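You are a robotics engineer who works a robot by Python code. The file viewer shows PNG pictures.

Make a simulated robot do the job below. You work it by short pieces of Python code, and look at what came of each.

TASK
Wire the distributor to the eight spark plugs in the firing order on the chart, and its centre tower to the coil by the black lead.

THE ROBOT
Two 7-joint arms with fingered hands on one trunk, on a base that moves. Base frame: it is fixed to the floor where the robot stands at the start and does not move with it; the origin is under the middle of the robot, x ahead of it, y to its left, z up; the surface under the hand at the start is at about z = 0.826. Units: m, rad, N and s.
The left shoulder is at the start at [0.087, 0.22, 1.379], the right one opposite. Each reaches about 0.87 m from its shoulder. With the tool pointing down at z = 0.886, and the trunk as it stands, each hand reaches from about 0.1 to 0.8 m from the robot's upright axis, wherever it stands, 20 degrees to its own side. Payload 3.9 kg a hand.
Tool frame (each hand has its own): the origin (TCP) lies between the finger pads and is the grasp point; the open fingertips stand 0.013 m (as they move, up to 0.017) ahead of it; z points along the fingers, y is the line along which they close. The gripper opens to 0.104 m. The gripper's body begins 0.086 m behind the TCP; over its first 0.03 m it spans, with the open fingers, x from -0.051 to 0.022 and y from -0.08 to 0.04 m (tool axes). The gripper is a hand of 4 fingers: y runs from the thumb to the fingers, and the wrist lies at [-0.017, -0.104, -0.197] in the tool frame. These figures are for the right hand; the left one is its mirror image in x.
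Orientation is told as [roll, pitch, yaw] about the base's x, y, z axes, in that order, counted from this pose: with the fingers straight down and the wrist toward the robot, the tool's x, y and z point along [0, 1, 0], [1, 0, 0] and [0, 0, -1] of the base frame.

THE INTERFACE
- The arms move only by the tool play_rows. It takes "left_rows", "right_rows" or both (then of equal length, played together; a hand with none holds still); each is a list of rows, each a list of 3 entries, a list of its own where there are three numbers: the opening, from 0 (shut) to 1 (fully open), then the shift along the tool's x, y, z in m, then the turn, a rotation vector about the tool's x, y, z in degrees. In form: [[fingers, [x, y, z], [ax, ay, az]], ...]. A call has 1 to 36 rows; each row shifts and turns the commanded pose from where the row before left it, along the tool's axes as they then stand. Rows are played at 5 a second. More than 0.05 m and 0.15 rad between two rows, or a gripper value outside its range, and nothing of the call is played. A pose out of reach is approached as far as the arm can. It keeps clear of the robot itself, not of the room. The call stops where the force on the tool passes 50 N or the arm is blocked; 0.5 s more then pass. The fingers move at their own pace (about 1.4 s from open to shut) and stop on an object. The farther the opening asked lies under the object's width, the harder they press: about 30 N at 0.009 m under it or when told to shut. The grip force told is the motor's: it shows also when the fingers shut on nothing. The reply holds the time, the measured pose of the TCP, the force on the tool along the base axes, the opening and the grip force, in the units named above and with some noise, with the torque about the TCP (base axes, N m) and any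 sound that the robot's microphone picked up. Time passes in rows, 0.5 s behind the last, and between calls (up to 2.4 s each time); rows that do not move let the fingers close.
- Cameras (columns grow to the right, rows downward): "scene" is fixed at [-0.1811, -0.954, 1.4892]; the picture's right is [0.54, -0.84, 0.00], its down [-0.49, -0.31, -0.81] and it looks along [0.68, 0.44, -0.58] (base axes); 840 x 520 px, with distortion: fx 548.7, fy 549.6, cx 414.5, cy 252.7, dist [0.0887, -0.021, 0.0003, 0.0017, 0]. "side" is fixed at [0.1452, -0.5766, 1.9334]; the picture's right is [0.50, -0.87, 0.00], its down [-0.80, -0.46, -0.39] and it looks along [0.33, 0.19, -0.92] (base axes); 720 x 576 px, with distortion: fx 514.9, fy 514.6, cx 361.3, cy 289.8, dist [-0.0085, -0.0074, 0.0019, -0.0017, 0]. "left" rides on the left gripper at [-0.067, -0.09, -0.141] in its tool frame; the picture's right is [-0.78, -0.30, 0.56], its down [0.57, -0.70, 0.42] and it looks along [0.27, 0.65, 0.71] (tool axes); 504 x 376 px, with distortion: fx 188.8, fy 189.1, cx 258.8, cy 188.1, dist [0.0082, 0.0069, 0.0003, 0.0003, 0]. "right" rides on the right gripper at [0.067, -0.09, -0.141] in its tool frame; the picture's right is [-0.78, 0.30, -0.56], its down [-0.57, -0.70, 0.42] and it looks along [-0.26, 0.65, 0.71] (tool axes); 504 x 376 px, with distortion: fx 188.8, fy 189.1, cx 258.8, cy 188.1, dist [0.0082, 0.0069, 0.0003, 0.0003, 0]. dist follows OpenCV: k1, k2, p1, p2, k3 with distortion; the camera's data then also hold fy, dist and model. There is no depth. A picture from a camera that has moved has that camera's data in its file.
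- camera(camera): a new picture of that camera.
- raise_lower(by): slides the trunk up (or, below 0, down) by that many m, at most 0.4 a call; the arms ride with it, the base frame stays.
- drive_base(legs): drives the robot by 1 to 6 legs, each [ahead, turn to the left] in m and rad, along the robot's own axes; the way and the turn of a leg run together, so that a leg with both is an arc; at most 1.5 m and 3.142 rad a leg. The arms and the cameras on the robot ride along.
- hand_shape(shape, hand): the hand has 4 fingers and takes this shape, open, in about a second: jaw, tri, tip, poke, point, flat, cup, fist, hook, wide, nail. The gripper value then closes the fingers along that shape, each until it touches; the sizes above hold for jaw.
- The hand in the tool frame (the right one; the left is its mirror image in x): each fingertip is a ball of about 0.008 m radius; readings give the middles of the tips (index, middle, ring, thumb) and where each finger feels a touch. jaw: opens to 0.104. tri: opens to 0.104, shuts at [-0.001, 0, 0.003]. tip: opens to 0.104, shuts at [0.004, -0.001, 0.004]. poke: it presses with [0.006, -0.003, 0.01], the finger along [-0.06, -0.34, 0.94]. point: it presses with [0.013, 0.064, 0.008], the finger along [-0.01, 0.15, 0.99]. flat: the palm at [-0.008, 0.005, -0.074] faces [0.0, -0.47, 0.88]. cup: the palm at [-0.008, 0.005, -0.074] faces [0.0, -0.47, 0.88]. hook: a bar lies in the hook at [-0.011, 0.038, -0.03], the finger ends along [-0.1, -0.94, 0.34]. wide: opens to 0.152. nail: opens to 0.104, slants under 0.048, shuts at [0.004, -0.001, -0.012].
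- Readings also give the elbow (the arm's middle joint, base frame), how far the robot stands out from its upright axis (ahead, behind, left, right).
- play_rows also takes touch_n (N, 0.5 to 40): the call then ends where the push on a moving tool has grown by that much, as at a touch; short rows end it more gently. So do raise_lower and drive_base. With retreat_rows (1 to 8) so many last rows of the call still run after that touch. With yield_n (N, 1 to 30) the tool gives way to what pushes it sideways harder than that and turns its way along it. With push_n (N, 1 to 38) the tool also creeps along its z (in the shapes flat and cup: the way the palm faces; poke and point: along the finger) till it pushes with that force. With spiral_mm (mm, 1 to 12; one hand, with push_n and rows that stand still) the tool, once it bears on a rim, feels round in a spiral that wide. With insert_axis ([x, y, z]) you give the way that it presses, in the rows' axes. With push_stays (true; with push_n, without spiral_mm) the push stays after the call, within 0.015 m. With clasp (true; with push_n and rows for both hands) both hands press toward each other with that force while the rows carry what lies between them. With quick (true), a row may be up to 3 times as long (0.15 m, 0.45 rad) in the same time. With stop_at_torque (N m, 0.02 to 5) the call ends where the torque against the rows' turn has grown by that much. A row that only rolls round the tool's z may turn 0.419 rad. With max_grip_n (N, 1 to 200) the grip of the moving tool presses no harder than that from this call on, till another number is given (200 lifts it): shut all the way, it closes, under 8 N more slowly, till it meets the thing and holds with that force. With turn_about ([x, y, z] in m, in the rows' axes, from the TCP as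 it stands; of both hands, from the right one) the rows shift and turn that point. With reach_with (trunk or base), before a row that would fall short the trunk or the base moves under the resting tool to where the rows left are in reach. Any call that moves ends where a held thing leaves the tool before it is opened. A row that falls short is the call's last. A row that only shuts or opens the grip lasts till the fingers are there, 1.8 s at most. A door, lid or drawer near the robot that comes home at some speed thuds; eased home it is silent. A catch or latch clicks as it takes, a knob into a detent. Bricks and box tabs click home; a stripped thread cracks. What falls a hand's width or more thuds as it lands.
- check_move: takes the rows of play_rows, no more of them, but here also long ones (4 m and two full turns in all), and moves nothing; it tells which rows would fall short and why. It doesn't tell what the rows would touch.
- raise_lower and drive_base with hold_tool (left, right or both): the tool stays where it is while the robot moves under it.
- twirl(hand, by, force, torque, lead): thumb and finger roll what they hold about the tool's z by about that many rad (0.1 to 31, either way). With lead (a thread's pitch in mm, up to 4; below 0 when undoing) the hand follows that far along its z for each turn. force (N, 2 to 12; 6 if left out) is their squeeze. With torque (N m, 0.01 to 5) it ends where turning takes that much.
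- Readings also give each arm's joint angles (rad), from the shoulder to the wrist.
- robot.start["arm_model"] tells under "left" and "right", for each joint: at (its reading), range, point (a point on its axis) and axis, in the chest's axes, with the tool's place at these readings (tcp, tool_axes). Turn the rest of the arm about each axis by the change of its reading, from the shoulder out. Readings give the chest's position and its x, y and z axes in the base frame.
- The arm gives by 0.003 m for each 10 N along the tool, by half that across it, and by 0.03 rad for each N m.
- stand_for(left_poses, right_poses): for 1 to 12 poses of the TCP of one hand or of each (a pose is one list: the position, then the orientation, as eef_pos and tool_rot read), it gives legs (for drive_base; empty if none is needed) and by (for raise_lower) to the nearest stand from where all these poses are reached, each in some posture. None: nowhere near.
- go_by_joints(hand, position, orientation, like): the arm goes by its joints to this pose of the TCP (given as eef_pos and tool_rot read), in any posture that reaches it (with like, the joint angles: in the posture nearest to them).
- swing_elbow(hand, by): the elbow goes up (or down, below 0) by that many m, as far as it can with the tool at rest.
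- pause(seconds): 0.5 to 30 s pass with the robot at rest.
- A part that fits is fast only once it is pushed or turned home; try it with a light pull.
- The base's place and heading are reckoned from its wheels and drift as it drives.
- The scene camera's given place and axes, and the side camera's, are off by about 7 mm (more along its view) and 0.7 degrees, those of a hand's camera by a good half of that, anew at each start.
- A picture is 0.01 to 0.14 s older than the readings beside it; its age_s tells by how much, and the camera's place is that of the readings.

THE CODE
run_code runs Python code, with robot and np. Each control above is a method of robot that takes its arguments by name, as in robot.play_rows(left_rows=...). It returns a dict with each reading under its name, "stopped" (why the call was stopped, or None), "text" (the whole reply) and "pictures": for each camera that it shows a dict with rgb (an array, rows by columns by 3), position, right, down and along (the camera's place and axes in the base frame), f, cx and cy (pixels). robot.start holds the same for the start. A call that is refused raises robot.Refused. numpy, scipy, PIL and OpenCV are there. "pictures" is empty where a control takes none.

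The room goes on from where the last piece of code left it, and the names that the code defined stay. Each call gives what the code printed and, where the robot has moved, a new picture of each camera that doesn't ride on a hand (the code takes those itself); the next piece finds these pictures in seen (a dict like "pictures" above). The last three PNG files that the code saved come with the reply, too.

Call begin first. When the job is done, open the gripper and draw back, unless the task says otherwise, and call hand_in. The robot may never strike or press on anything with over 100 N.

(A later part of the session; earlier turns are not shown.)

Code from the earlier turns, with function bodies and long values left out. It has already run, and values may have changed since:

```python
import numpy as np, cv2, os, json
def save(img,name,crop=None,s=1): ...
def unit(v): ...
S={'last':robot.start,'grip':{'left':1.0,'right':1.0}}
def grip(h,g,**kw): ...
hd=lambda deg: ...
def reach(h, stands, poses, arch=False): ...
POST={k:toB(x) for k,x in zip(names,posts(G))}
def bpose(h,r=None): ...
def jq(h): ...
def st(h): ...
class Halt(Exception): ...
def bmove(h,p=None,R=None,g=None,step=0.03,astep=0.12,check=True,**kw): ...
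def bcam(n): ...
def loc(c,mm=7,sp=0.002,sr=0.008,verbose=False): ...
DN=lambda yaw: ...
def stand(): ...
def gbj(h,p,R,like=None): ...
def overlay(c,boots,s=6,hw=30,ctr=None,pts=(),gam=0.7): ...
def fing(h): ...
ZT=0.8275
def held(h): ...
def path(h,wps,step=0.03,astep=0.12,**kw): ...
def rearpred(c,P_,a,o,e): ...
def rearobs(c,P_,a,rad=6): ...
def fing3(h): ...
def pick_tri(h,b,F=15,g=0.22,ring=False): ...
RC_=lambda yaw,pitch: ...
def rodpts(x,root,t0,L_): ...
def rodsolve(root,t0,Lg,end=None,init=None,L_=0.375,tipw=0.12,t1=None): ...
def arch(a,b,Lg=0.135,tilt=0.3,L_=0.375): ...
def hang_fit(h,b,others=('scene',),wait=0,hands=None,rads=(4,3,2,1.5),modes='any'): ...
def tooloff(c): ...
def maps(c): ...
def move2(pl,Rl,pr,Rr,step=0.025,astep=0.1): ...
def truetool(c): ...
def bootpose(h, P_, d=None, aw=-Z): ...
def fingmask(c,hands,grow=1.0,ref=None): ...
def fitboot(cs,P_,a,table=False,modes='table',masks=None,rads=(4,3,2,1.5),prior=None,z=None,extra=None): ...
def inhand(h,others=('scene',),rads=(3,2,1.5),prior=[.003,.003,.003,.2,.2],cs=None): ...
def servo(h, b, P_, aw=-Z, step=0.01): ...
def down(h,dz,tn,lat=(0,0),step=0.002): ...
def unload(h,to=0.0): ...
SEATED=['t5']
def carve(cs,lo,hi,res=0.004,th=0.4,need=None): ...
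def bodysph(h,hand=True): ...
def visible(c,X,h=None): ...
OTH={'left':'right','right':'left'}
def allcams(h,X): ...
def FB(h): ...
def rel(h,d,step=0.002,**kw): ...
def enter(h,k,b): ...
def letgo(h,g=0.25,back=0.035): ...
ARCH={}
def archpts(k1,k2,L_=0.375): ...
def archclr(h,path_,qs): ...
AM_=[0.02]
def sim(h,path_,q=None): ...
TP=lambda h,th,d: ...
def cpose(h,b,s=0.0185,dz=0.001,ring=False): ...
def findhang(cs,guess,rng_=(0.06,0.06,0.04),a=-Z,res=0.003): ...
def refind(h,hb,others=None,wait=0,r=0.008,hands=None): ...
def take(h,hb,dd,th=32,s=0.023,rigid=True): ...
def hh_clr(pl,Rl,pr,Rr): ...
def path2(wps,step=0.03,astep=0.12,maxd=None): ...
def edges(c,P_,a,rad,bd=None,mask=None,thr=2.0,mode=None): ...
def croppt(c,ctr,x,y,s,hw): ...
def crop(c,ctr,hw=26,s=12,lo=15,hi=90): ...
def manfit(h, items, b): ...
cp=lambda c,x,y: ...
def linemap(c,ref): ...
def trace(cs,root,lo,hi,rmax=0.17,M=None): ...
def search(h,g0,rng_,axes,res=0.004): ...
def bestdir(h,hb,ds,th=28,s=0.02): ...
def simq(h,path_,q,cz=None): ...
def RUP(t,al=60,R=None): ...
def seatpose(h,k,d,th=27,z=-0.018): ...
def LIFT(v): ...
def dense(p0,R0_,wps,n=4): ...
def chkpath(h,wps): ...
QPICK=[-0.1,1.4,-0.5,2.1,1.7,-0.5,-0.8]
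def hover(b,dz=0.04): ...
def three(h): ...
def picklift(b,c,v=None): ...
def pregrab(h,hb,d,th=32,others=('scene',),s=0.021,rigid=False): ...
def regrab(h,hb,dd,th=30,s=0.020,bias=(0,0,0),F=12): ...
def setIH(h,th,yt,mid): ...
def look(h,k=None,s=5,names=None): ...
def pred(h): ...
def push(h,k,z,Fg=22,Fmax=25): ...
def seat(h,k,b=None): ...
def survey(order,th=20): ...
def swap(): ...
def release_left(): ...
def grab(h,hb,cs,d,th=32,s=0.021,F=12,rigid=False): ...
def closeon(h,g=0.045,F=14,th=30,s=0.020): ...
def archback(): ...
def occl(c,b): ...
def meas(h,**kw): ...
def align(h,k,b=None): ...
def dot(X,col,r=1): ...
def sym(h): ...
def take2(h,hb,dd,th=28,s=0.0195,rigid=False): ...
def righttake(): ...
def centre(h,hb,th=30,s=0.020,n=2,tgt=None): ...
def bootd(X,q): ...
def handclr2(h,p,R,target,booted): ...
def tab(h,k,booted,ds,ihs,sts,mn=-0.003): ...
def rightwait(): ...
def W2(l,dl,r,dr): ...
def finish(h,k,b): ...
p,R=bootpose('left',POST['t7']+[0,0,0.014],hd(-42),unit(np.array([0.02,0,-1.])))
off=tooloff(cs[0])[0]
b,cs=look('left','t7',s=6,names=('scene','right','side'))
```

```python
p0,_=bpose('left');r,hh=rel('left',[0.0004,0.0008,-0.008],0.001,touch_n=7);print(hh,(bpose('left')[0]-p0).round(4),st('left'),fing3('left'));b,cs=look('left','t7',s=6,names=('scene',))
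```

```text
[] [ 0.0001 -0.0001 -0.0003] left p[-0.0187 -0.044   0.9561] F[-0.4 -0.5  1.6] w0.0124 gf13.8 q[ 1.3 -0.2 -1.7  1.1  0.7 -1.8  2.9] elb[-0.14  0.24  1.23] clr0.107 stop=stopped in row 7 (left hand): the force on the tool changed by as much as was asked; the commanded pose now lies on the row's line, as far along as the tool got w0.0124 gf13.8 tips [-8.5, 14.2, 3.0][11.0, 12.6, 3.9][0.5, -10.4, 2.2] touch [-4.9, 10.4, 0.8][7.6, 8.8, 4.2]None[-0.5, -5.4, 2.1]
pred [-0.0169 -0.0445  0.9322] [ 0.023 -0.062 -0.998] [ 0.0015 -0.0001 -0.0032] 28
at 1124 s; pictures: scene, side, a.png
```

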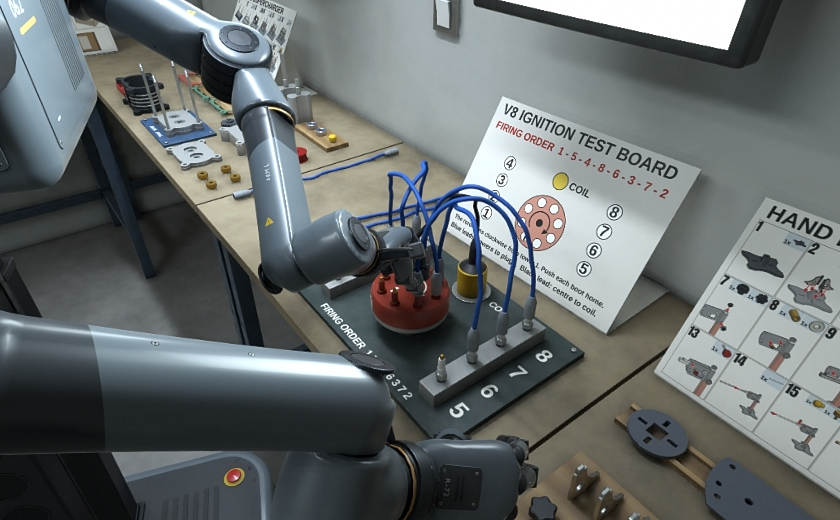

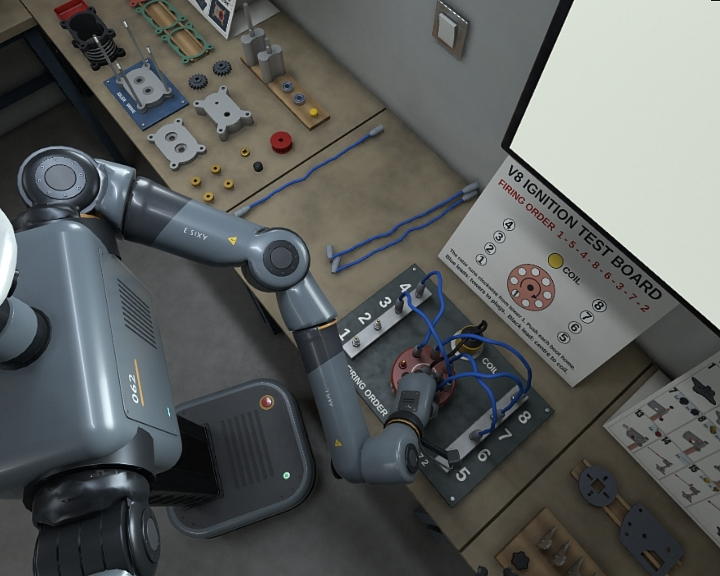

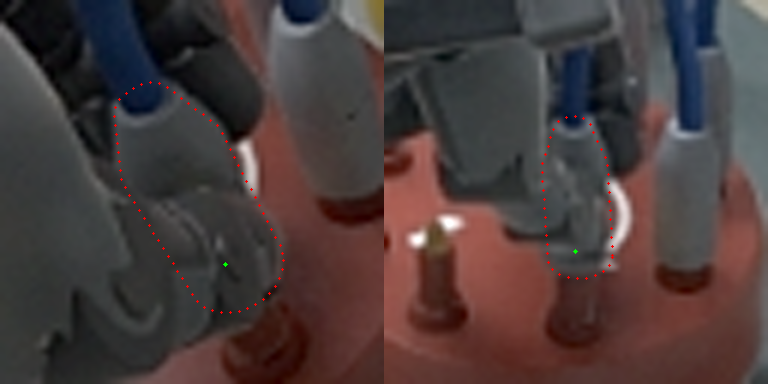

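```python
rel('left',[0,0,0.013],0.004)
best=[]
for p in([0.03,-0.24,0.96],[0.06,-0.26,0.97],[0.0,-0.25,0.93]):
  for th in(30,45,60):
    for d in(95,110,125):
        R=TP('right',th,d);p=np.array(p,float);cp=p+R@[0.067,-0.09,-0.141];w=unit(POST['t7']+[0,0,0.02]-cp);al=R@np.array([-0.26,0.65,0.71]);dn=R@np.array([-0.57,-0.70,0.42]);rt=R@np.array([-0.78,0.30,-0.56])
        px,py=189*(w@rt)/(w@al)+259,189*(w@dn)/(w@al)+188
        best.append((p.tolist(),th,d,cp.round(2).tolist(),int(px),int(py),round(reach('right',[stand()],[(p,R)])[0][0,0],2),round(hh_clr(*bpose('left'),p,R),3),round(handclr2('right',p,R,None,SEATED)[0],3)))
for x in best: print(x)
```

```text
([0.03, -0.24, 0.96], 30, 95, [-0.06, -0.26, 1.12], 55, 190, np.float64(0.96), np.float64(0.088), np.float64(0.07))
([0.03, -0.24, 0.96], 30, 110, [-0.05, -0.28, 1.12], 99, 158, np.float64(0.52), np.float64(0.114), np.float64(0.065))
([0.03, -0.24, 0.96], 30, 125, [-0.04, -0.3, 1.12], 140, 137, np.float64(-1.02), np.float64(0.138), np.float64(0.06))
([0.03, -0.24, 0.96], 45, 95, [-0.06, -0.3, 1.11], 91, 220, np.float64(0.32), np.float64(0.129), np.float64(0.07))
([0.03, -0.24, 0.96], 45, 110, [-0.04, -0.32, 1.11], 124, 188, np.float64(-1.03), np.float64(0.155), np.float64(0.067))
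([0.03, -0.24, 0.96], 45, 125, [-0.01, -0.33, 1.11], 156, 166, np.float64(-1.06), np.float64(0.16), np.float64(0.063))
([0.03, -0.24, 0.96], 60, 95, [-0.05, -0.34, 1.09], 124, 243, np.float64(-1.03), np.float64(0.162), np.float64(0.07))
([0.03, -0.24, 0.96], 60, 110, [-0.02, -0.35, 1.09], 150, 213, np.float64(-1.06), np.float64(0.164), np.float64(0.067))
([0.03, -0.24, 0.96], 60, 125, [0.01, -0.36, 1.09], 175, 188, np.float64(-1.09), np.float64(0.159), np.float64(0.066))
([0.06, -0.26, 0.97], 30, 95, [-0.03, -0.28, 1.13], 12, 212, np.float64(0.67), np.float64(0.117), np.float64(0.088))
([0.06, -0.26, 0.97], 30, 110, [-0.02, -0.3, 1.13], 66, 169, np.float64(-1.02), np.float64(0.143), np.float64(0.084))
([0.06, -0.26, 0.97], 30, 125, [-0.01, -0.32, 1.13], 114, 142, np.float64(-1.05), np.float64(0.169), np.float64(0.08))
([0.06, -0.26, 0.97], 45, 95, [-0.03, -0.32, 1.12], 63, 242, np.float64(-1.02), np.float64(0.156), np.float64(0.088))
([0.06, -0.26, 0.97], 45, 110, [-0.01, -0.34, 1.12], 102, 202, np.float64(-1.05), np.float64(0.184), np.float64(0.084))
([0.06, -0.26, 0.97], 45, 125, [0.02, -0.35, 1.12], 137, 174, np.float64(-1.08), np.float64(0.191), np.float64(0.081))
([0.06, -0.26, 0.97], 60, 95, [-0.02, -0.36, 1.1], 105, 265, np.float64(-1.05), np.float64(0.19), np.float64(0.088))
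([0.06, -0.26, 0.97], 60, 110, [0.01, -0.37, 1.1], 134, 228, np.float64(-1.08), np.float64(0.194), np.float64(0.084))
([0.06, -0.26, 0.97], 60, 125, [0.04, -0.38, 1.1], 161, 199, np.float64(-1.12), np.float64(0.19), np.float64(0.081))
([0.0, -0.25, 0.93], 30, 95, [-0.09, -0.27, 1.09], 58, 146, np.float64(0.96), np.float64(0.096), np.float64(0.074))
([0.0, -0.25, 0.93], 30, 110, [-0.08, -0.29, 1.09], 109, 122, np.float64(0.56), np.float64(0.12), np.float64(0.07))
([0.0, -0.25, 0.93], 30, 125, [-0.07, -0.31, 1.09], 153, 107, np.float64(-1.02), np.float64(0.142), np.float64(0.067))
([0.0, -0.25, 0.93], 45, 95, [-0.09, -0.31, 1.08], 90, 183, np.float64(-1.0), np.float64(0.138), np.float64(0.074))
([0.0, -0.25, 0.93], 45, 110, [-0.07, -0.33, 1.08], 128, 157, np.float64(-1.03), np.float64(0.161), np.float64(0.07))
([0.0, -0.25, 0.93], 45, 125, [-0.04, -0.34, 1.08], 163, 138, np.float64(-1.06), np.float64(0.164), np.float64(0.067))
([0.0, -0.25, 0.93], 60, 95, [-0.08, -0.35, 1.06], 121, 211, np.float64(-1.03), np.float64(0.171), np.float64(0.074))
([0.0, -0.25, 0.93], 60, 110, [-0.05, -0.36, 1.06], 150, 184, np.float64(-1.07), np.float64(0.167), np.float64(0.07))
([0.0, -0.25, 0.93], 60, 125, [-0.02, -0.37, 1.06], 177, 163, np.float64(-1.09), np.float64(0.163), np.float64(0.068))
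at 1125 s; pictures: scene, side
```

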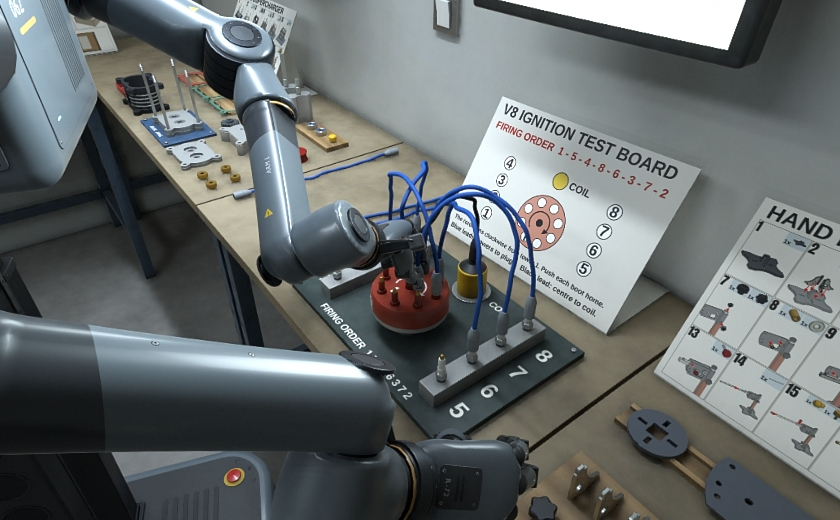

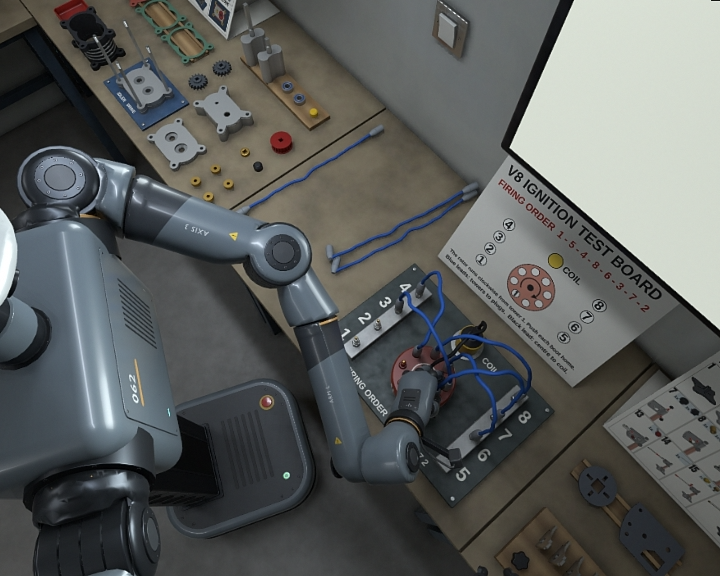

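```python
path('right',[([-0.04,-0.33,1.0],TP('right',30,75)),([0.045,-0.255,0.955],TP('right',28,100))],0.025);print(st('right'))
cs=[loc(bcam('left')),loc(bcam('right'))];b,cs=inhand('left',cs=cs);print((b[0]-POST['t7']).round(4),fing3('left'))
save(np.hstack([overlay(c,[b],7,30,pts=[POST['t7']]) for c in cs]),'a.png');save(cs[1]['rgb'],'b.png',s=1.5)
```

```text
right p[ 0.0461 -0.2542  0.9548] F[0.  0.  0.4] w0.0213 gf0.0 q[ 0.9  0.8 -0.8  0.7  2.  -1.1 -0.7] elb[-0.31 -0.19  1.24] clr0.187 stop=None
left boot [-0.0158 -0.0437  0.944 ] axis [ 0.022 -0.081 -0.996] theta 18.1 ytilt -12.4 mid [0.2 4.6 1.5] [(46, 0.24, True), (79, 0.31, True)] [26, 36] [-1.8 -0.8  0.3]
[0.0026 0.0007 0.0087] w0.0124 gf14.1 tips [-8.5, 14.2, 3.0][11.0, 12.6, 3.9][0.5, -10.4, 2.2] touch [-4.6, 10.0, 0.6][8.6, 10.3, 2.3]None[0.2, -6.1, 2.5]
at 1128 s; pictures: scene, side, a.png, b.png
```

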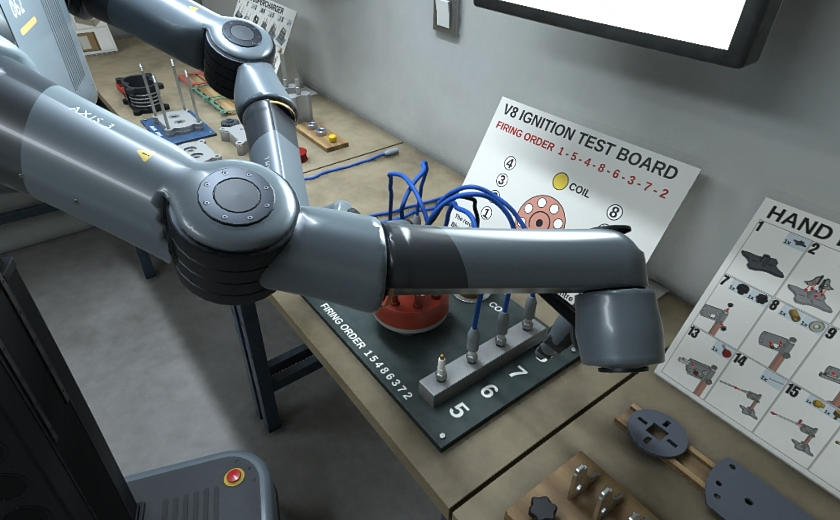

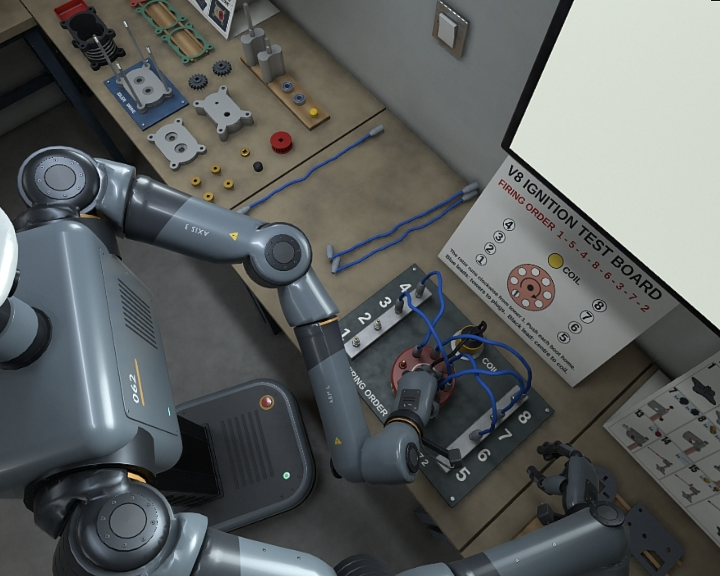

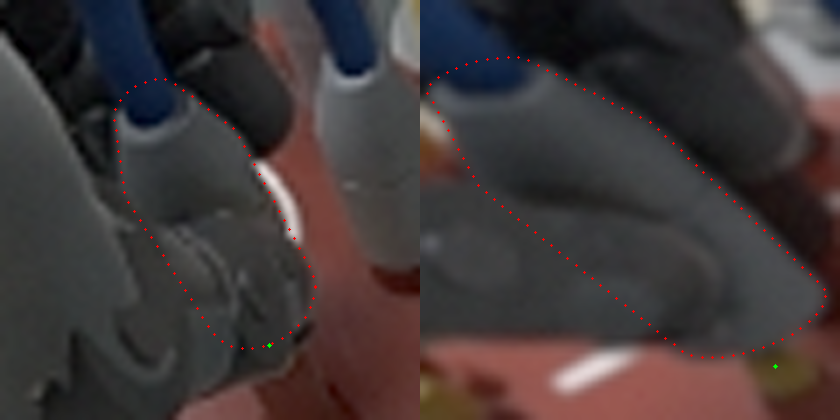

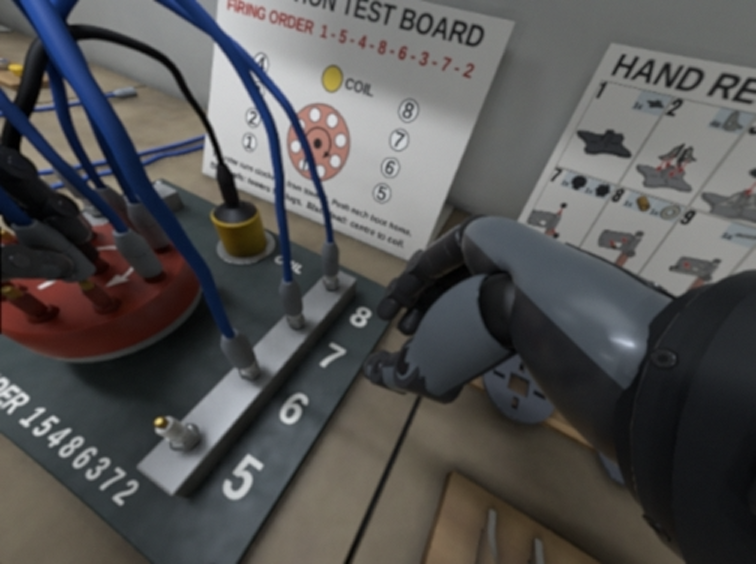

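```python
def meas2(h,k,**kw):
    cs=[loc(bcam(h)),loc(bcam(OTH[h]))];b,cs=inhand(h,cs=cs,**kw);print(' off',(b[0]-POST[k]).round(4));save(np.hstack([overlay(c,[b],6,32,pts=[POST[k]]) for c in cs]),'b.png');return b,cs
W=[bootpose('left',POST['t7']+[0,0,0.012],hd(-45)),bootpose('left',POST['t7']+[0,0,-0.021],hd(-45))];t=chkpath('left',W).split('\n')[0];print(t[:200],handclr2('left',*W[1],'t7',SEATED))
assert 'every' in t
off=tooloff(cs[0])[0];bmove('left',W[0][0]-off,W[0][1],step=0.005,check=False)
b,cs=meas2('left','t7',prior=[.0015,.0015,.0015,.06,.06])
if np.linalg.norm((b[0]-POST['t7'])[:2])<0.003 and b[1][2]<-0.997: finish('left','t7',b)
```

```text
every row is in reach (np.float64(0.003568940283995188), 'c', 41)
left boot [-0.018  -0.0435  0.9479] axis [ 0.009  0.011 -1.   ] theta 18.3 ytilt -11.8 mid [-1.6  3.   4.7] [(47, 0.31, True), (79, 0.29, True)] [27, 36] [-0.7 -0.8 -0.5]
 off [0.0004 0.0008 0.0125]
handclr (np.float64(0.003794162852526017), 't6', 1)
entered to -0.0096 [-0.9 -0.7 -0.4] []
 push z -0.0143 [-1.8 -2.5  7.5] []
 push z -0.0159 [-0.8 -2.4 13.2] []
 push z -0.0207 [-0.4 -0.1 10.8] ['heard: snap']
 unload [-0.6  0.2  0.6]
 pull [-0.1  0.6 -4.5] rise 0.0016 unload [ 0.7  1.2 -1.2]
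w0.0105 gf21.9 tips [-8.4, 12.6, 3.1][10.7, 13.6, 3.8][-0.6, -10.3, 2.3] touch [-5.6, 10.4, 1.5][8.3, 9.8, 3.2]None[-0.1, -4.9, 1.9]
at 1141 s; pictures: scene, side, b.png, a.png
```

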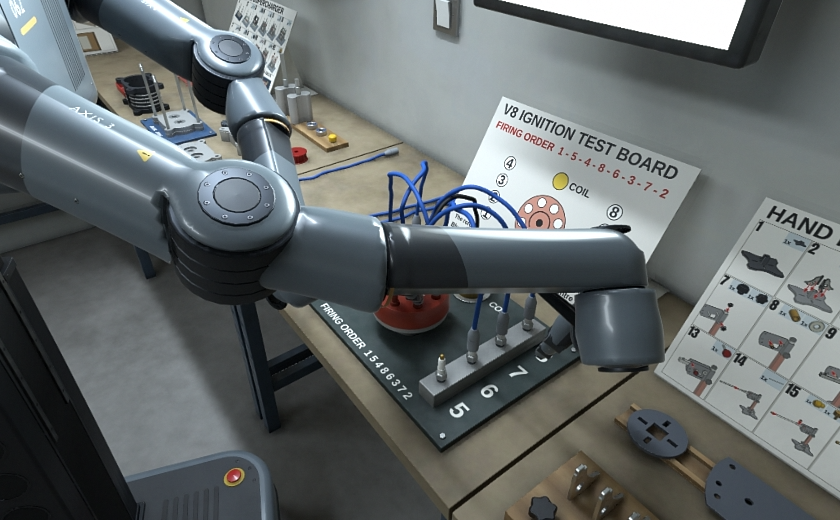

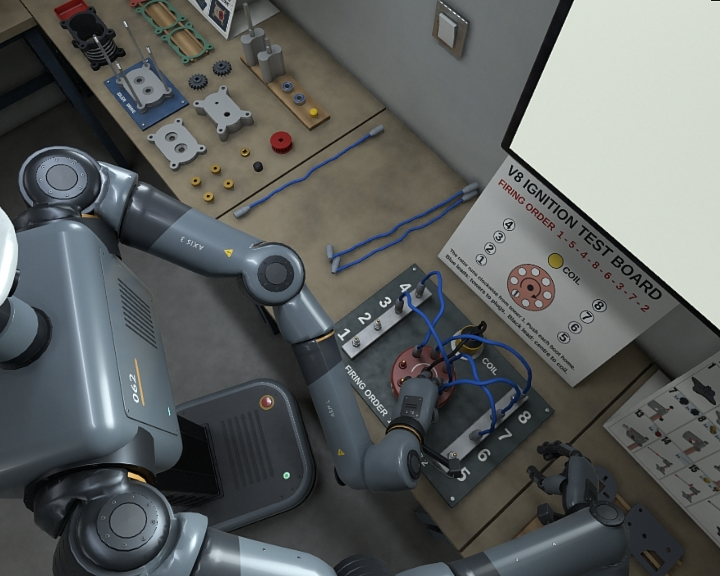

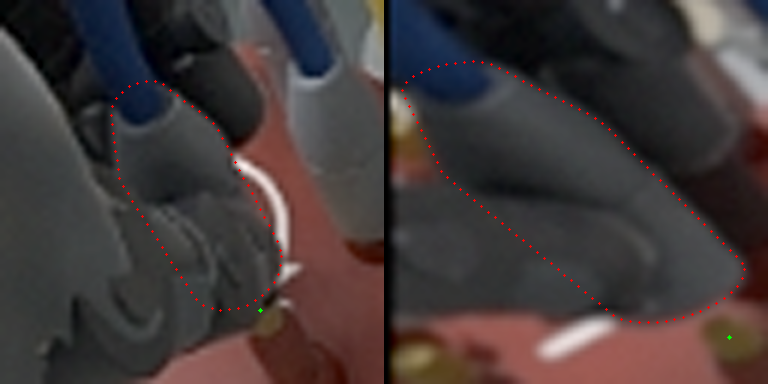

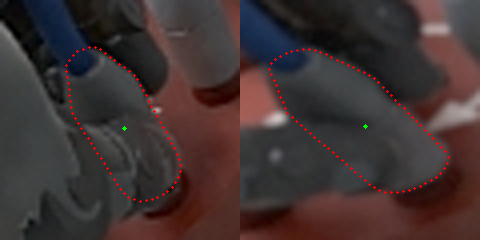

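```python
grip('left',0.17);p,R=bpose('left');print(fing3('left'),FB('left').round(1))
r,_=rel('left',-0.035*R[:,2]-0.004*hd(-45),0.005,touch_n=3);print(st('left'))
if r['stopped']: raise Halt('touch')
p,R=bpose('left');path('left',[(p+[-0.04,0.02,0.02],R),([-0.07,0.08,1.06],TP('left',25,-70)),([-0.03,0.30,1.06],TP('left',20,-100))],0.02);print(st('left'))
ARCH['t7']=archpts('t7','p7');AM_[0]=0.0
path('right',[([-0.04,-0.33,1.0],TP('right',30,75)),([-0.15,-0.33,0.98],TP('right',45,40))],0.025);print(st('right'))
```

```text
w0.0199 gf0.2 tips [-8.0, 16.7, 3.6][11.3, 16.8, 4.0][0.2, -17.5, 1.6] touch None[5.5, 11.6, 2.7]NoneNone [-0.8 -0.9 -0.5]
left p[-0.0372 -0.0414  0.9733] F[ 1.4  0.5 -1.3] w0.019 gf0.0 q[ 1.3 -0.1 -1.7  1.2  0.8 -1.9  2.9] elb[-0.13  0.24  1.24] clr0.130 stop=None
Traceback (most recent call last):
  File "code165", line 4, in <module>
    p,R=bpose('left');path('left',[(p+[-0.04,0.02,0.02],R),([-0.07,0.08,1.06],TP('left',25,-70)),([-0.03,0.30,1.06],TP('left',20,-100))],0.02);print(st('left'))
                      ~~~~^^^^^^^^^^^^^^^^^^^^^^^^^^^^^^^^^^^^^^^^^^^^^^^^^^^^^^^^^^^^^^^^^^^^^^^^^^^^^^^^^^^^^^^^^^^^^^^^^^^^^^^^^^^^^^^^^^^^
  File "code39", line 14, in path
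    if 'every row' not in t: raise Halt('not moved: '+t)
                             ^^^^^^^^^^^^^^^^^^^^^^^^^^^
Halt: not moved: left hand would fall short: row 20, 21, 22 (row 20: the arm would meet the robot's body; short by 0.019 m and 0.052 rad; another posture of the arm reaches the last pose; with reach_with the robot looks for a place from which the rows are in reach)
at 1145 s; pictures: scene, side
```

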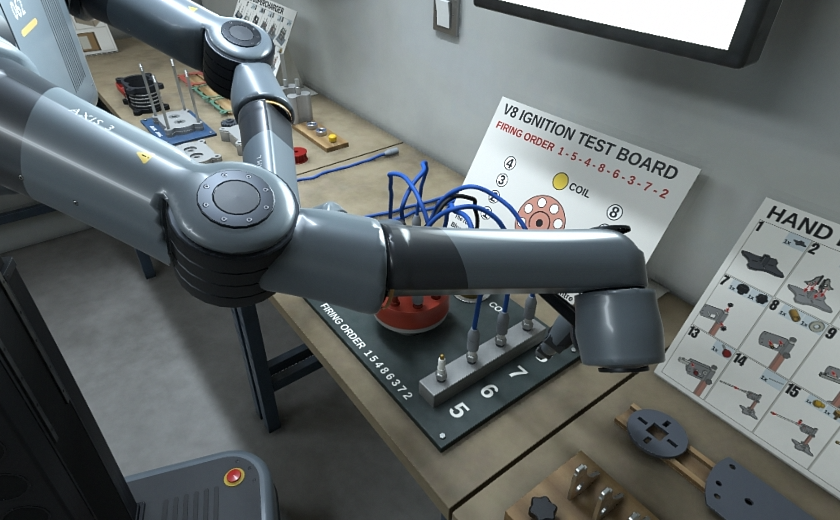

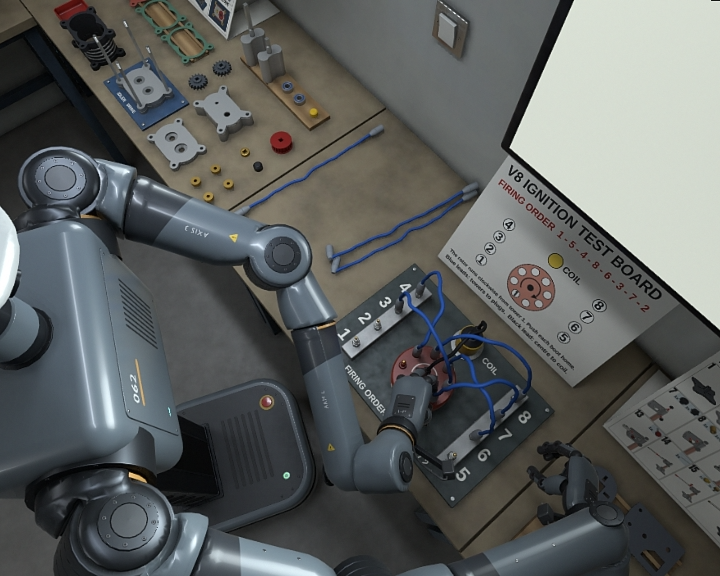

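```python
p,R=bpose('left');path('left',[(p+[-0.035,0.015,0.02],R),([-0.07,0.06,1.04],TP('left',25,-90))],0.02);print(st('left'))
path('left',[([-0.04,0.20,1.06],TP('left',22,-125)),([0.02,0.33,1.05],TP('left',15,-140))],0.025);print(st('left'))
ARCH['t7']=archpts('t7','p7');AM_[0]=0.0
path('right',[([-0.04,-0.33,1.0],TP('right',30,75)),([-0.15,-0.33,0.98],TP('right',45,40))],0.025);print(st('right'))
save(bcam('scene')['rgb'],'a.png',crop=(290,130,610,430),s=3)
```

```text
left p[-0.07    0.0599  1.0397] F[-0.5  0.   0. ] w0.0178 gf0.1 q[ 1.4  0.8 -1.8  2.3  0.3 -1.4  2.6] elb[-0.02  0.45  1.32] clr0.198 stop=None
left p[0.02   0.3301 1.0488] F[0.3 0.4 0.2] w0.0178 gf0.0 q[ 2.   1.8 -2.6  2.4  1.3 -0.2  0.5] elb[-0.17  0.68  1.45] clr0.293 stop=None
right p[-0.1487 -0.3331  0.9782] F[ 1.2 -0.4  0.4] w0.0213 gf0.1 q[-0.2  1.6 -0.4  1.8  2.4 -0.   0. ] elb[-0.58 -0.24  1.34] clr0.217 stop=None
at 1153 s; pictures: scene, side, a.png
```

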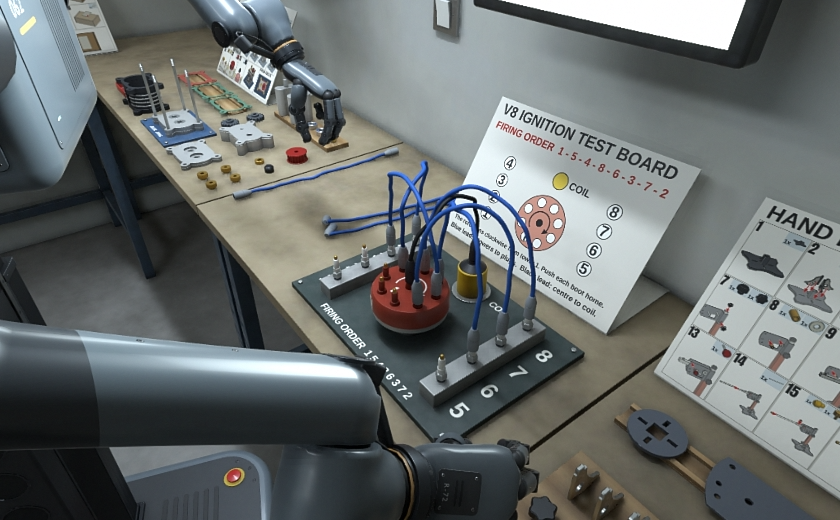

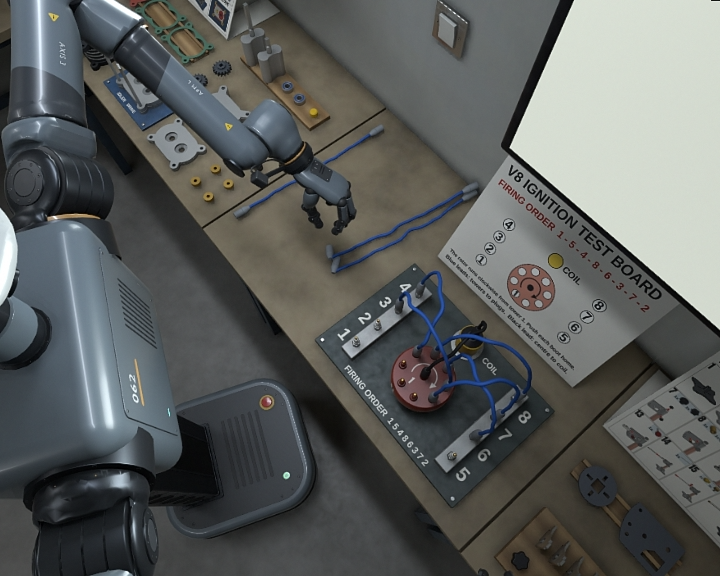

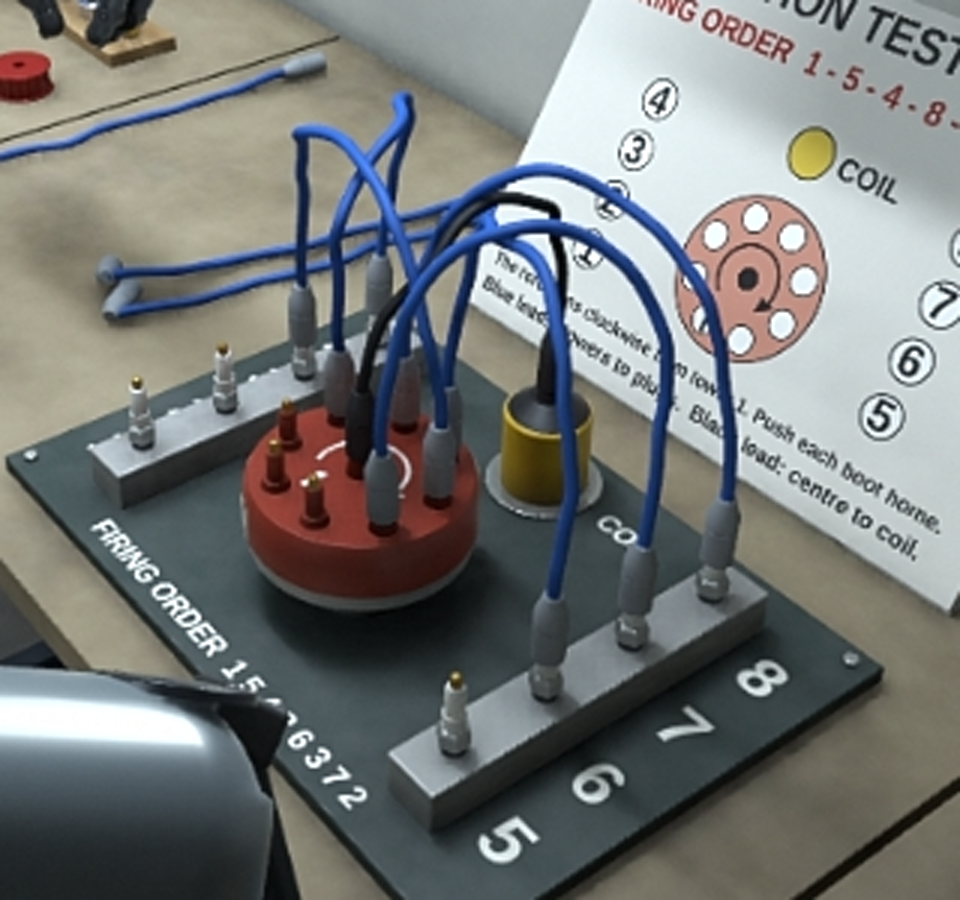

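```python
s0=stand();sts=[s0,s0[:3]+(1.40,)]
tab('left','t2',SEATED,list(range(-50,11,10)),[(20,-8,(0,1.5,1))],sts,mn=0.002)
A0=dict(ARCH);ARCH['t2']=archpts('t2','p5')
tab('right','t8',SEATED+['t2','p5'],list(range(-50,31,10)),[(14,-8,(0,1.5,2))],sts,mn=0.0)
tab('left','t8',SEATED+['t2','p5'],list(range(-50,11,10)),[(20,-8,(0,1.5,1))],sts,mn=0.0)
ARCH['t8']=archpts('t8','p2')
for h in('left','right'): tab(h,'t1',SEATED+['t2','p5','t8','p2'],list(range(-80,71,10)),[(15,-8,(0,1.5,2)),(25,-5,(0,1.5,2)),(35,-3,(0,1.5,2))],sts,mn=-0.003)
ARCH.clear();ARCH.update(A0)
```

```text
t2 left (20, -8) -20 4 ('t1', 25) [0.016 0.084] [0.22 0.21]
t2 left (20, -8) -10 7 ('t1', 25) [0.007 0.067] [0.17 0.12]
t2 left (20, -8) 0 8 ('c', 26) [-0.01   0.049] [ 0.14 -1.02]
t2 left (20, -8) 10 4 ('c', 28) [-0.014  0.034] [-1.01 -1.03]
t8 right (14, -8) -50 0 ('t2', 18) [-0.011  0.001] [0.12 0.21]
t8 right (14, -8) -40 1 ('t2', 18) [-0.014  0.024] [0.15 0.25]
t8 right (14, -8) -30 6 ('t2', 18) [-0.017  0.046] [0.19 0.29]
t8 right (14, -8) -20 4 ('t1', 25) [0.003 0.067] [0.24 0.33]
t8 right (14, -8) -10 2 ('t1', 24) [0.009 0.079] [0.29 0.38]
t8 right (14, -8) 0 1 ('t1', 24) [0.006 0.087] [0.16 0.3 ]
t8 left (20, -8) -50 7 ('c', 4) [0.008 0.106] [0.13 0.13]
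t8 left (20, -8) -40 8 ('c', 4) [0.012 0.098] [-1.01  0.12]
t8 left (20, -8) -30 10 ('c', 4) [0.015 0.089] [ 0.13 -1.01]
t8 left (20, -8) -20 13 ('c', 4) [0.018 0.077] [-1.01 -1.04]
t8 left (20, -8) -10 12 ('t1', 2) [0.021 0.014] [-1.06 -1.06]
t8 left (20, -8) 0 9 ('t7', 21) [0.016 0.019] [-1.06 -1.07]
t8 left (20, -8) 10 6 ('t7', 24) [0.002 0.027] [-1.05 -1.07]
t1 left (15, -8) -20 -2 ('t2', 4) [-0.001  0.063] [ 0.2 -1. ]
t1 left (15, -8) 50 -3 ('t8', 17) [-0.032 -0.021] [-1.04 -1.05]
t1 left (25, -5) -30 -2 ('t2', 4) [-0.001  0.097] [0.29 0.22]
t1 left (25, -5) -20 -1 ('t2', 4) [0.002 0.088] [0.24 0.13]
t1 left (35, -3) -30 -2 ('t2', 4) [0.001 0.108] [0.31 0.23]
t1 left (35, -3) -20 0 ('t2', 3) [0.004 0.103] [0.25 0.14]
t1 left (35, -3) -10 -2 ('t8', 25) [0.004 0.095] [ 0.18 -1.  ]
t1 left (35, -3) 60 -1 ('t8', 35) [-0.026 -0.003] [-1.06 -1.07]
t1 right (15, -8) -20 -3 ('t8', 9) [-0.003  0.037] [0.21 0.31]
t1 right (25, -5) -30 -1 ('t2', 25) [0.003 0.043] [0.2  0.29]
t1 right (25, -5) -20 -2 ('t8', 4) [0.    0.058] [0.25 0.34]
t1 right (25, -5) -10 -3 ('t8', 8) [-0.003  0.073] [0.31 0.39]
t1 right (35, -3) -30 1 ('t2', 25) [0.005 0.063] [0.21 0.3 ]
t1 right (35, -3) -20 -1 ('t8', 4) [0.002 0.079] [0.26 0.34]
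t1 right (35, -3) -10 -2 ('t8', 4) [-0.001  0.094] [0.32 0.4 ]
at 1153 s; pictures: none, as the robot has not moved
```

```python
p,R=bpose('left');path('left',[([0.04,0.45,1.08],R)]);gbj('left',[0.0,0.52,1.05],DN(-90),like=QPICK);print(st('left'))
rightwait()
b,c=hover((np.array([-0.074,0.602,ZT]),unit(np.array([-1,0.05,0]))));print(st('left'));save(overlay(c,[b],6,45),'a.png')
print(chkpath('left',LIFT(0.46))[:100])
```

```text
left p[-0.0003  0.5198  1.0511] F[-0.2 -0.7 -0.6] w0.0178 gf0.0 q[-0.6  1.1  0.5  2.1  1.8 -1.4 -1.1] elb[-0.32  0.73  1.25] clr0.263 stop=None
right p[-0.0986 -0.3004  1.2595] F[ 0.1 -0.2 -0.8] w0.0213 gf0.1 q[-0.   1.3  0.4  1.9  1.7 -1.1  0.7] elb[-0.56 -0.24  1.29] clr0.403 stop=None
right p[0.0582 0.1211 1.2486] F[-0.4 -0.3 -0.1] w0.039 gf0.1 q[ 1.   0.8 -0.8  2.1  1.  -1.3  1.4] elb[-0.3  -0.19  1.27] clr0.218 stop=None
(array([-0.0743,  0.6038,  0.8275]), array([-0.9998,  0.0181,  0.    ])) [(59, 0.36, False)] 29 [-0.0013 -0.0013  0.0004 -0.0008 -0.0011 -0.0003]
left p[-0.0576  0.6013  0.8725] F[1.2 0.1 0.2] w0.0232 gf0.2 q[-0.6  0.9  0.3  1.8  1.6 -1.3 -1.6] elb[-0.37  0.7   1.2 ] clr0.131 stop=None
every row is in reach
left fingertips at the last pose, as now bent (base frame): [[0.57, -0.291, 1.
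at 1172 s; pictures: scene, side, a.png
```

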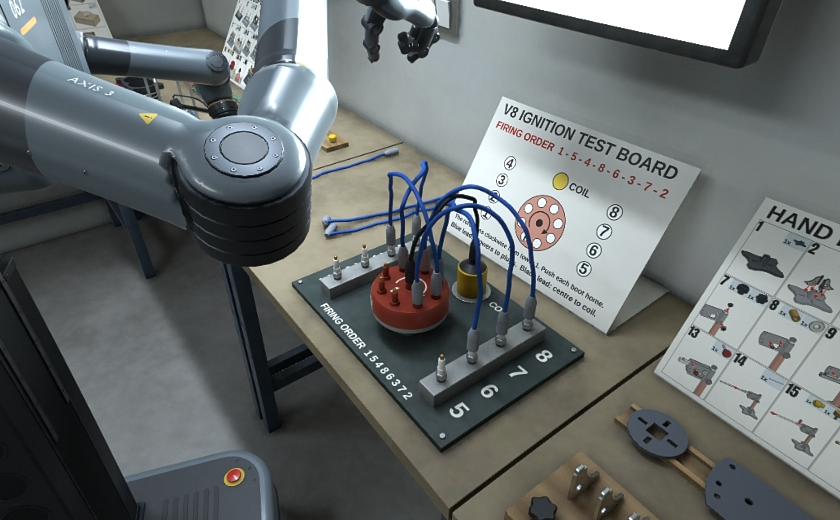

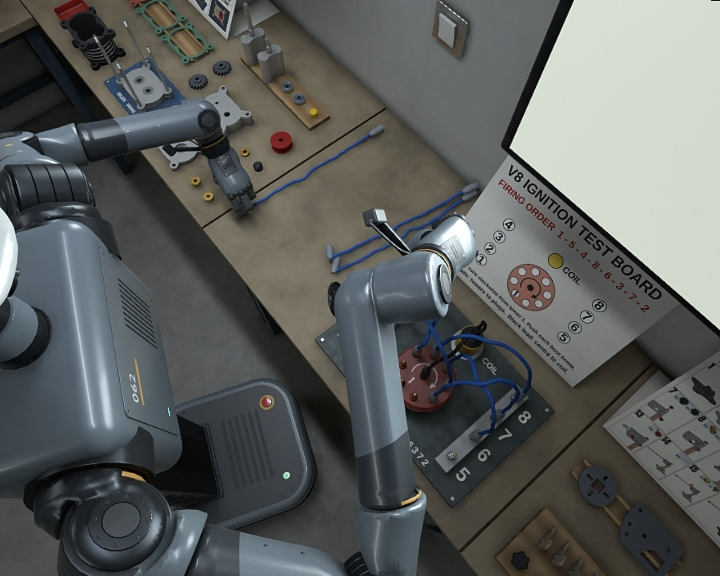

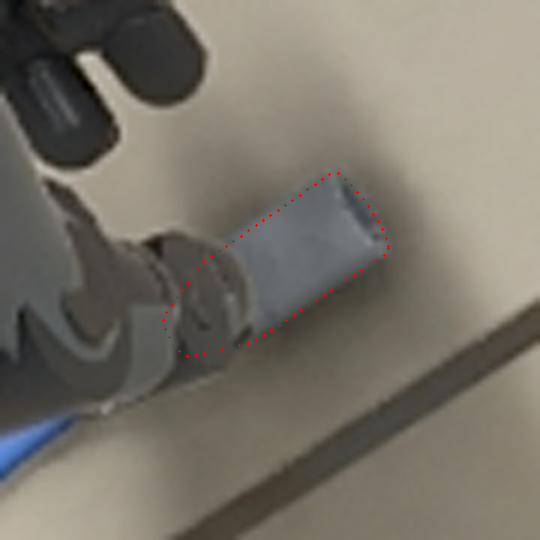

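```python
LIFT0=LIFT
def LIFT(v):
    W=LIFT0(min(v,0.45));W[0][0][1]=v-0.03*(v>0.5);W[1][0][1]=(v+min(v,0.45))/2-0.02*(v>0.5);return W
print([w[0] for w in LIFT(0.60)]);t=chkpath('left',LIFT(0.60));print(t[:60]);assert 'every' in t
picklift(b,c);righttake()
```

```text
[[-0.03, 0.57, 0.97], [0.04, 0.505, 1.12], [0.06, 0.45, 1.25], [0.06, 0.44, 1.31], [0.05, 0.33, 1.4]]
every row is in reach
left fingertips at the last pose, as n
off [ 0.0001 -0.0016  0.    ]
STOPPED stopped in row 10 (left hand): the force on the tool changed by as much as was asked; the commanded pose now lies on the row's line, as far along as the tool got
left p[-0.0563  0.605   0.8319] F[ 0.1 -1.1  0.1] w0.0233 gf0.1 q[-0.5 w0.0233 gf0.1 tips [-7.8, 18.5, 4.2][11.2, 18.1, 3.6][-0.3, -19.8, 3.0] touch [-13.2, 20.9, 13.2]NoneNoneNone [0.8278 0.8288]
left p[-0.0566  0.6031  0.8313] F[ 0.8 -0.9  0.4] w0.0134 gf13.6 q[-0. w0.0134 gf13.6 tips [-8.2, 14.1, 4.4][10.7, 14.5, 3.0][0.3, -15.1, 3.4] touch [-8.0, 8.0, 3.2][11.2, 7.8, 3.8]None[-0.7, -8.7, 4.3]
left p[-0.0569  0.6027  0.8521] F[-0.7  1.   0.1] w0.0133 gf12.5 q[-0. w0.0133 gf12.5 tips [-7.4, 13.1, 3.7][10.7, 14.5, 3.0][0.3, -15.1, 3.4] touch [-8.3, 8.1, 3.7][11.4, 8.6, 2.9]None[0.1, -8.3, 4.4]
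w0.0139 gf12.9 tips [-7.4, 13.1, 3.7][10.5, 14.2, 4.0][1.4, -15.9, 1.6] touch [-8.0, 8.6, 3.1][11.8, 8.0, 2.7]None[1.3, -9.1, 2.9]
left p[0.0486 0.3294 1.3982] F[ 0.  -0.3 -1.2] w0.0128 gf13.1 q[ 0.8  1.3 -0.1  1.6  2.5 -1.7  0.3] elb[-0.1   0.63  1.33] clr0.195 stop=None w0.0128 gf13.1 tips [-8.4, 12.6, 2.4][11.6, 13.8, 2.6][-0.2, -15.7, 3.4] touch [-8.0, 6.6, 3.6][11.4, 7.5, 4.7]None[0.6, -10.3, 3.5]
(array([0.0876, 0.3394, 0.9597]), array([-0.0409, -0.0315, -0.9987])) 2.13 ['right', 'scene', 'side'] [(56, 0.18, True), (41, 0.28, False), (31, 0.1, True)]
['right', 'side']['right', 'side']hang (array([0.0884, 0.3424, 0.9598]), array([-0.0299, -0.0084, -0.9995])) 2.91 [(65, 0.22, True), (29, 0.19, True)] moved 0.0004 1 nlm 23
centre [-0.6 -1.2  6. ] [(40, 0.32, True)]
centre [-1.   0.6  1.3] [(42, 0.26, True)]
w0.0099 gf14.4 tips [7.7, 13.3, 4.1][-11.1, 11.5, 4.7][-0.4, -13.0, 1.9] touch [5.1, 8.8, 2.7][-7.8, 6.9, 8.2]None[-0.1, -7.4, 2.1]
['right'] right boot [0.085  0.3442 0.959 ] axis [-0.147  0.087 -0.985] theta 24.0 ytilt -9.1 mid [-1.6  1.3  1.3] [(30, 0.22, True)] [20] [ 1.  -0.9 -0. ]
right p[0.086  0.3427 0.9824] F[-0.4  0.2  0.8] w0.0099 gf14.4 q[ 0.9  0.1 -1.4  1.4  0.3 -0.9  1.7] elb[-0.25 -0.02  1.17] clr0.158 stop=None w0.0128 gf12.9 tips [-7.6, 13.0, 2.8][11.6, 13.8, 2.6][-0.6, -14.9, 2.4] touch [-7.8, 7.2, 3.1][11.2, 8.6, 4.5]None[-0.3, -9.1, 3.5]
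at 1199 s; pictures: scene, side, a.png
```

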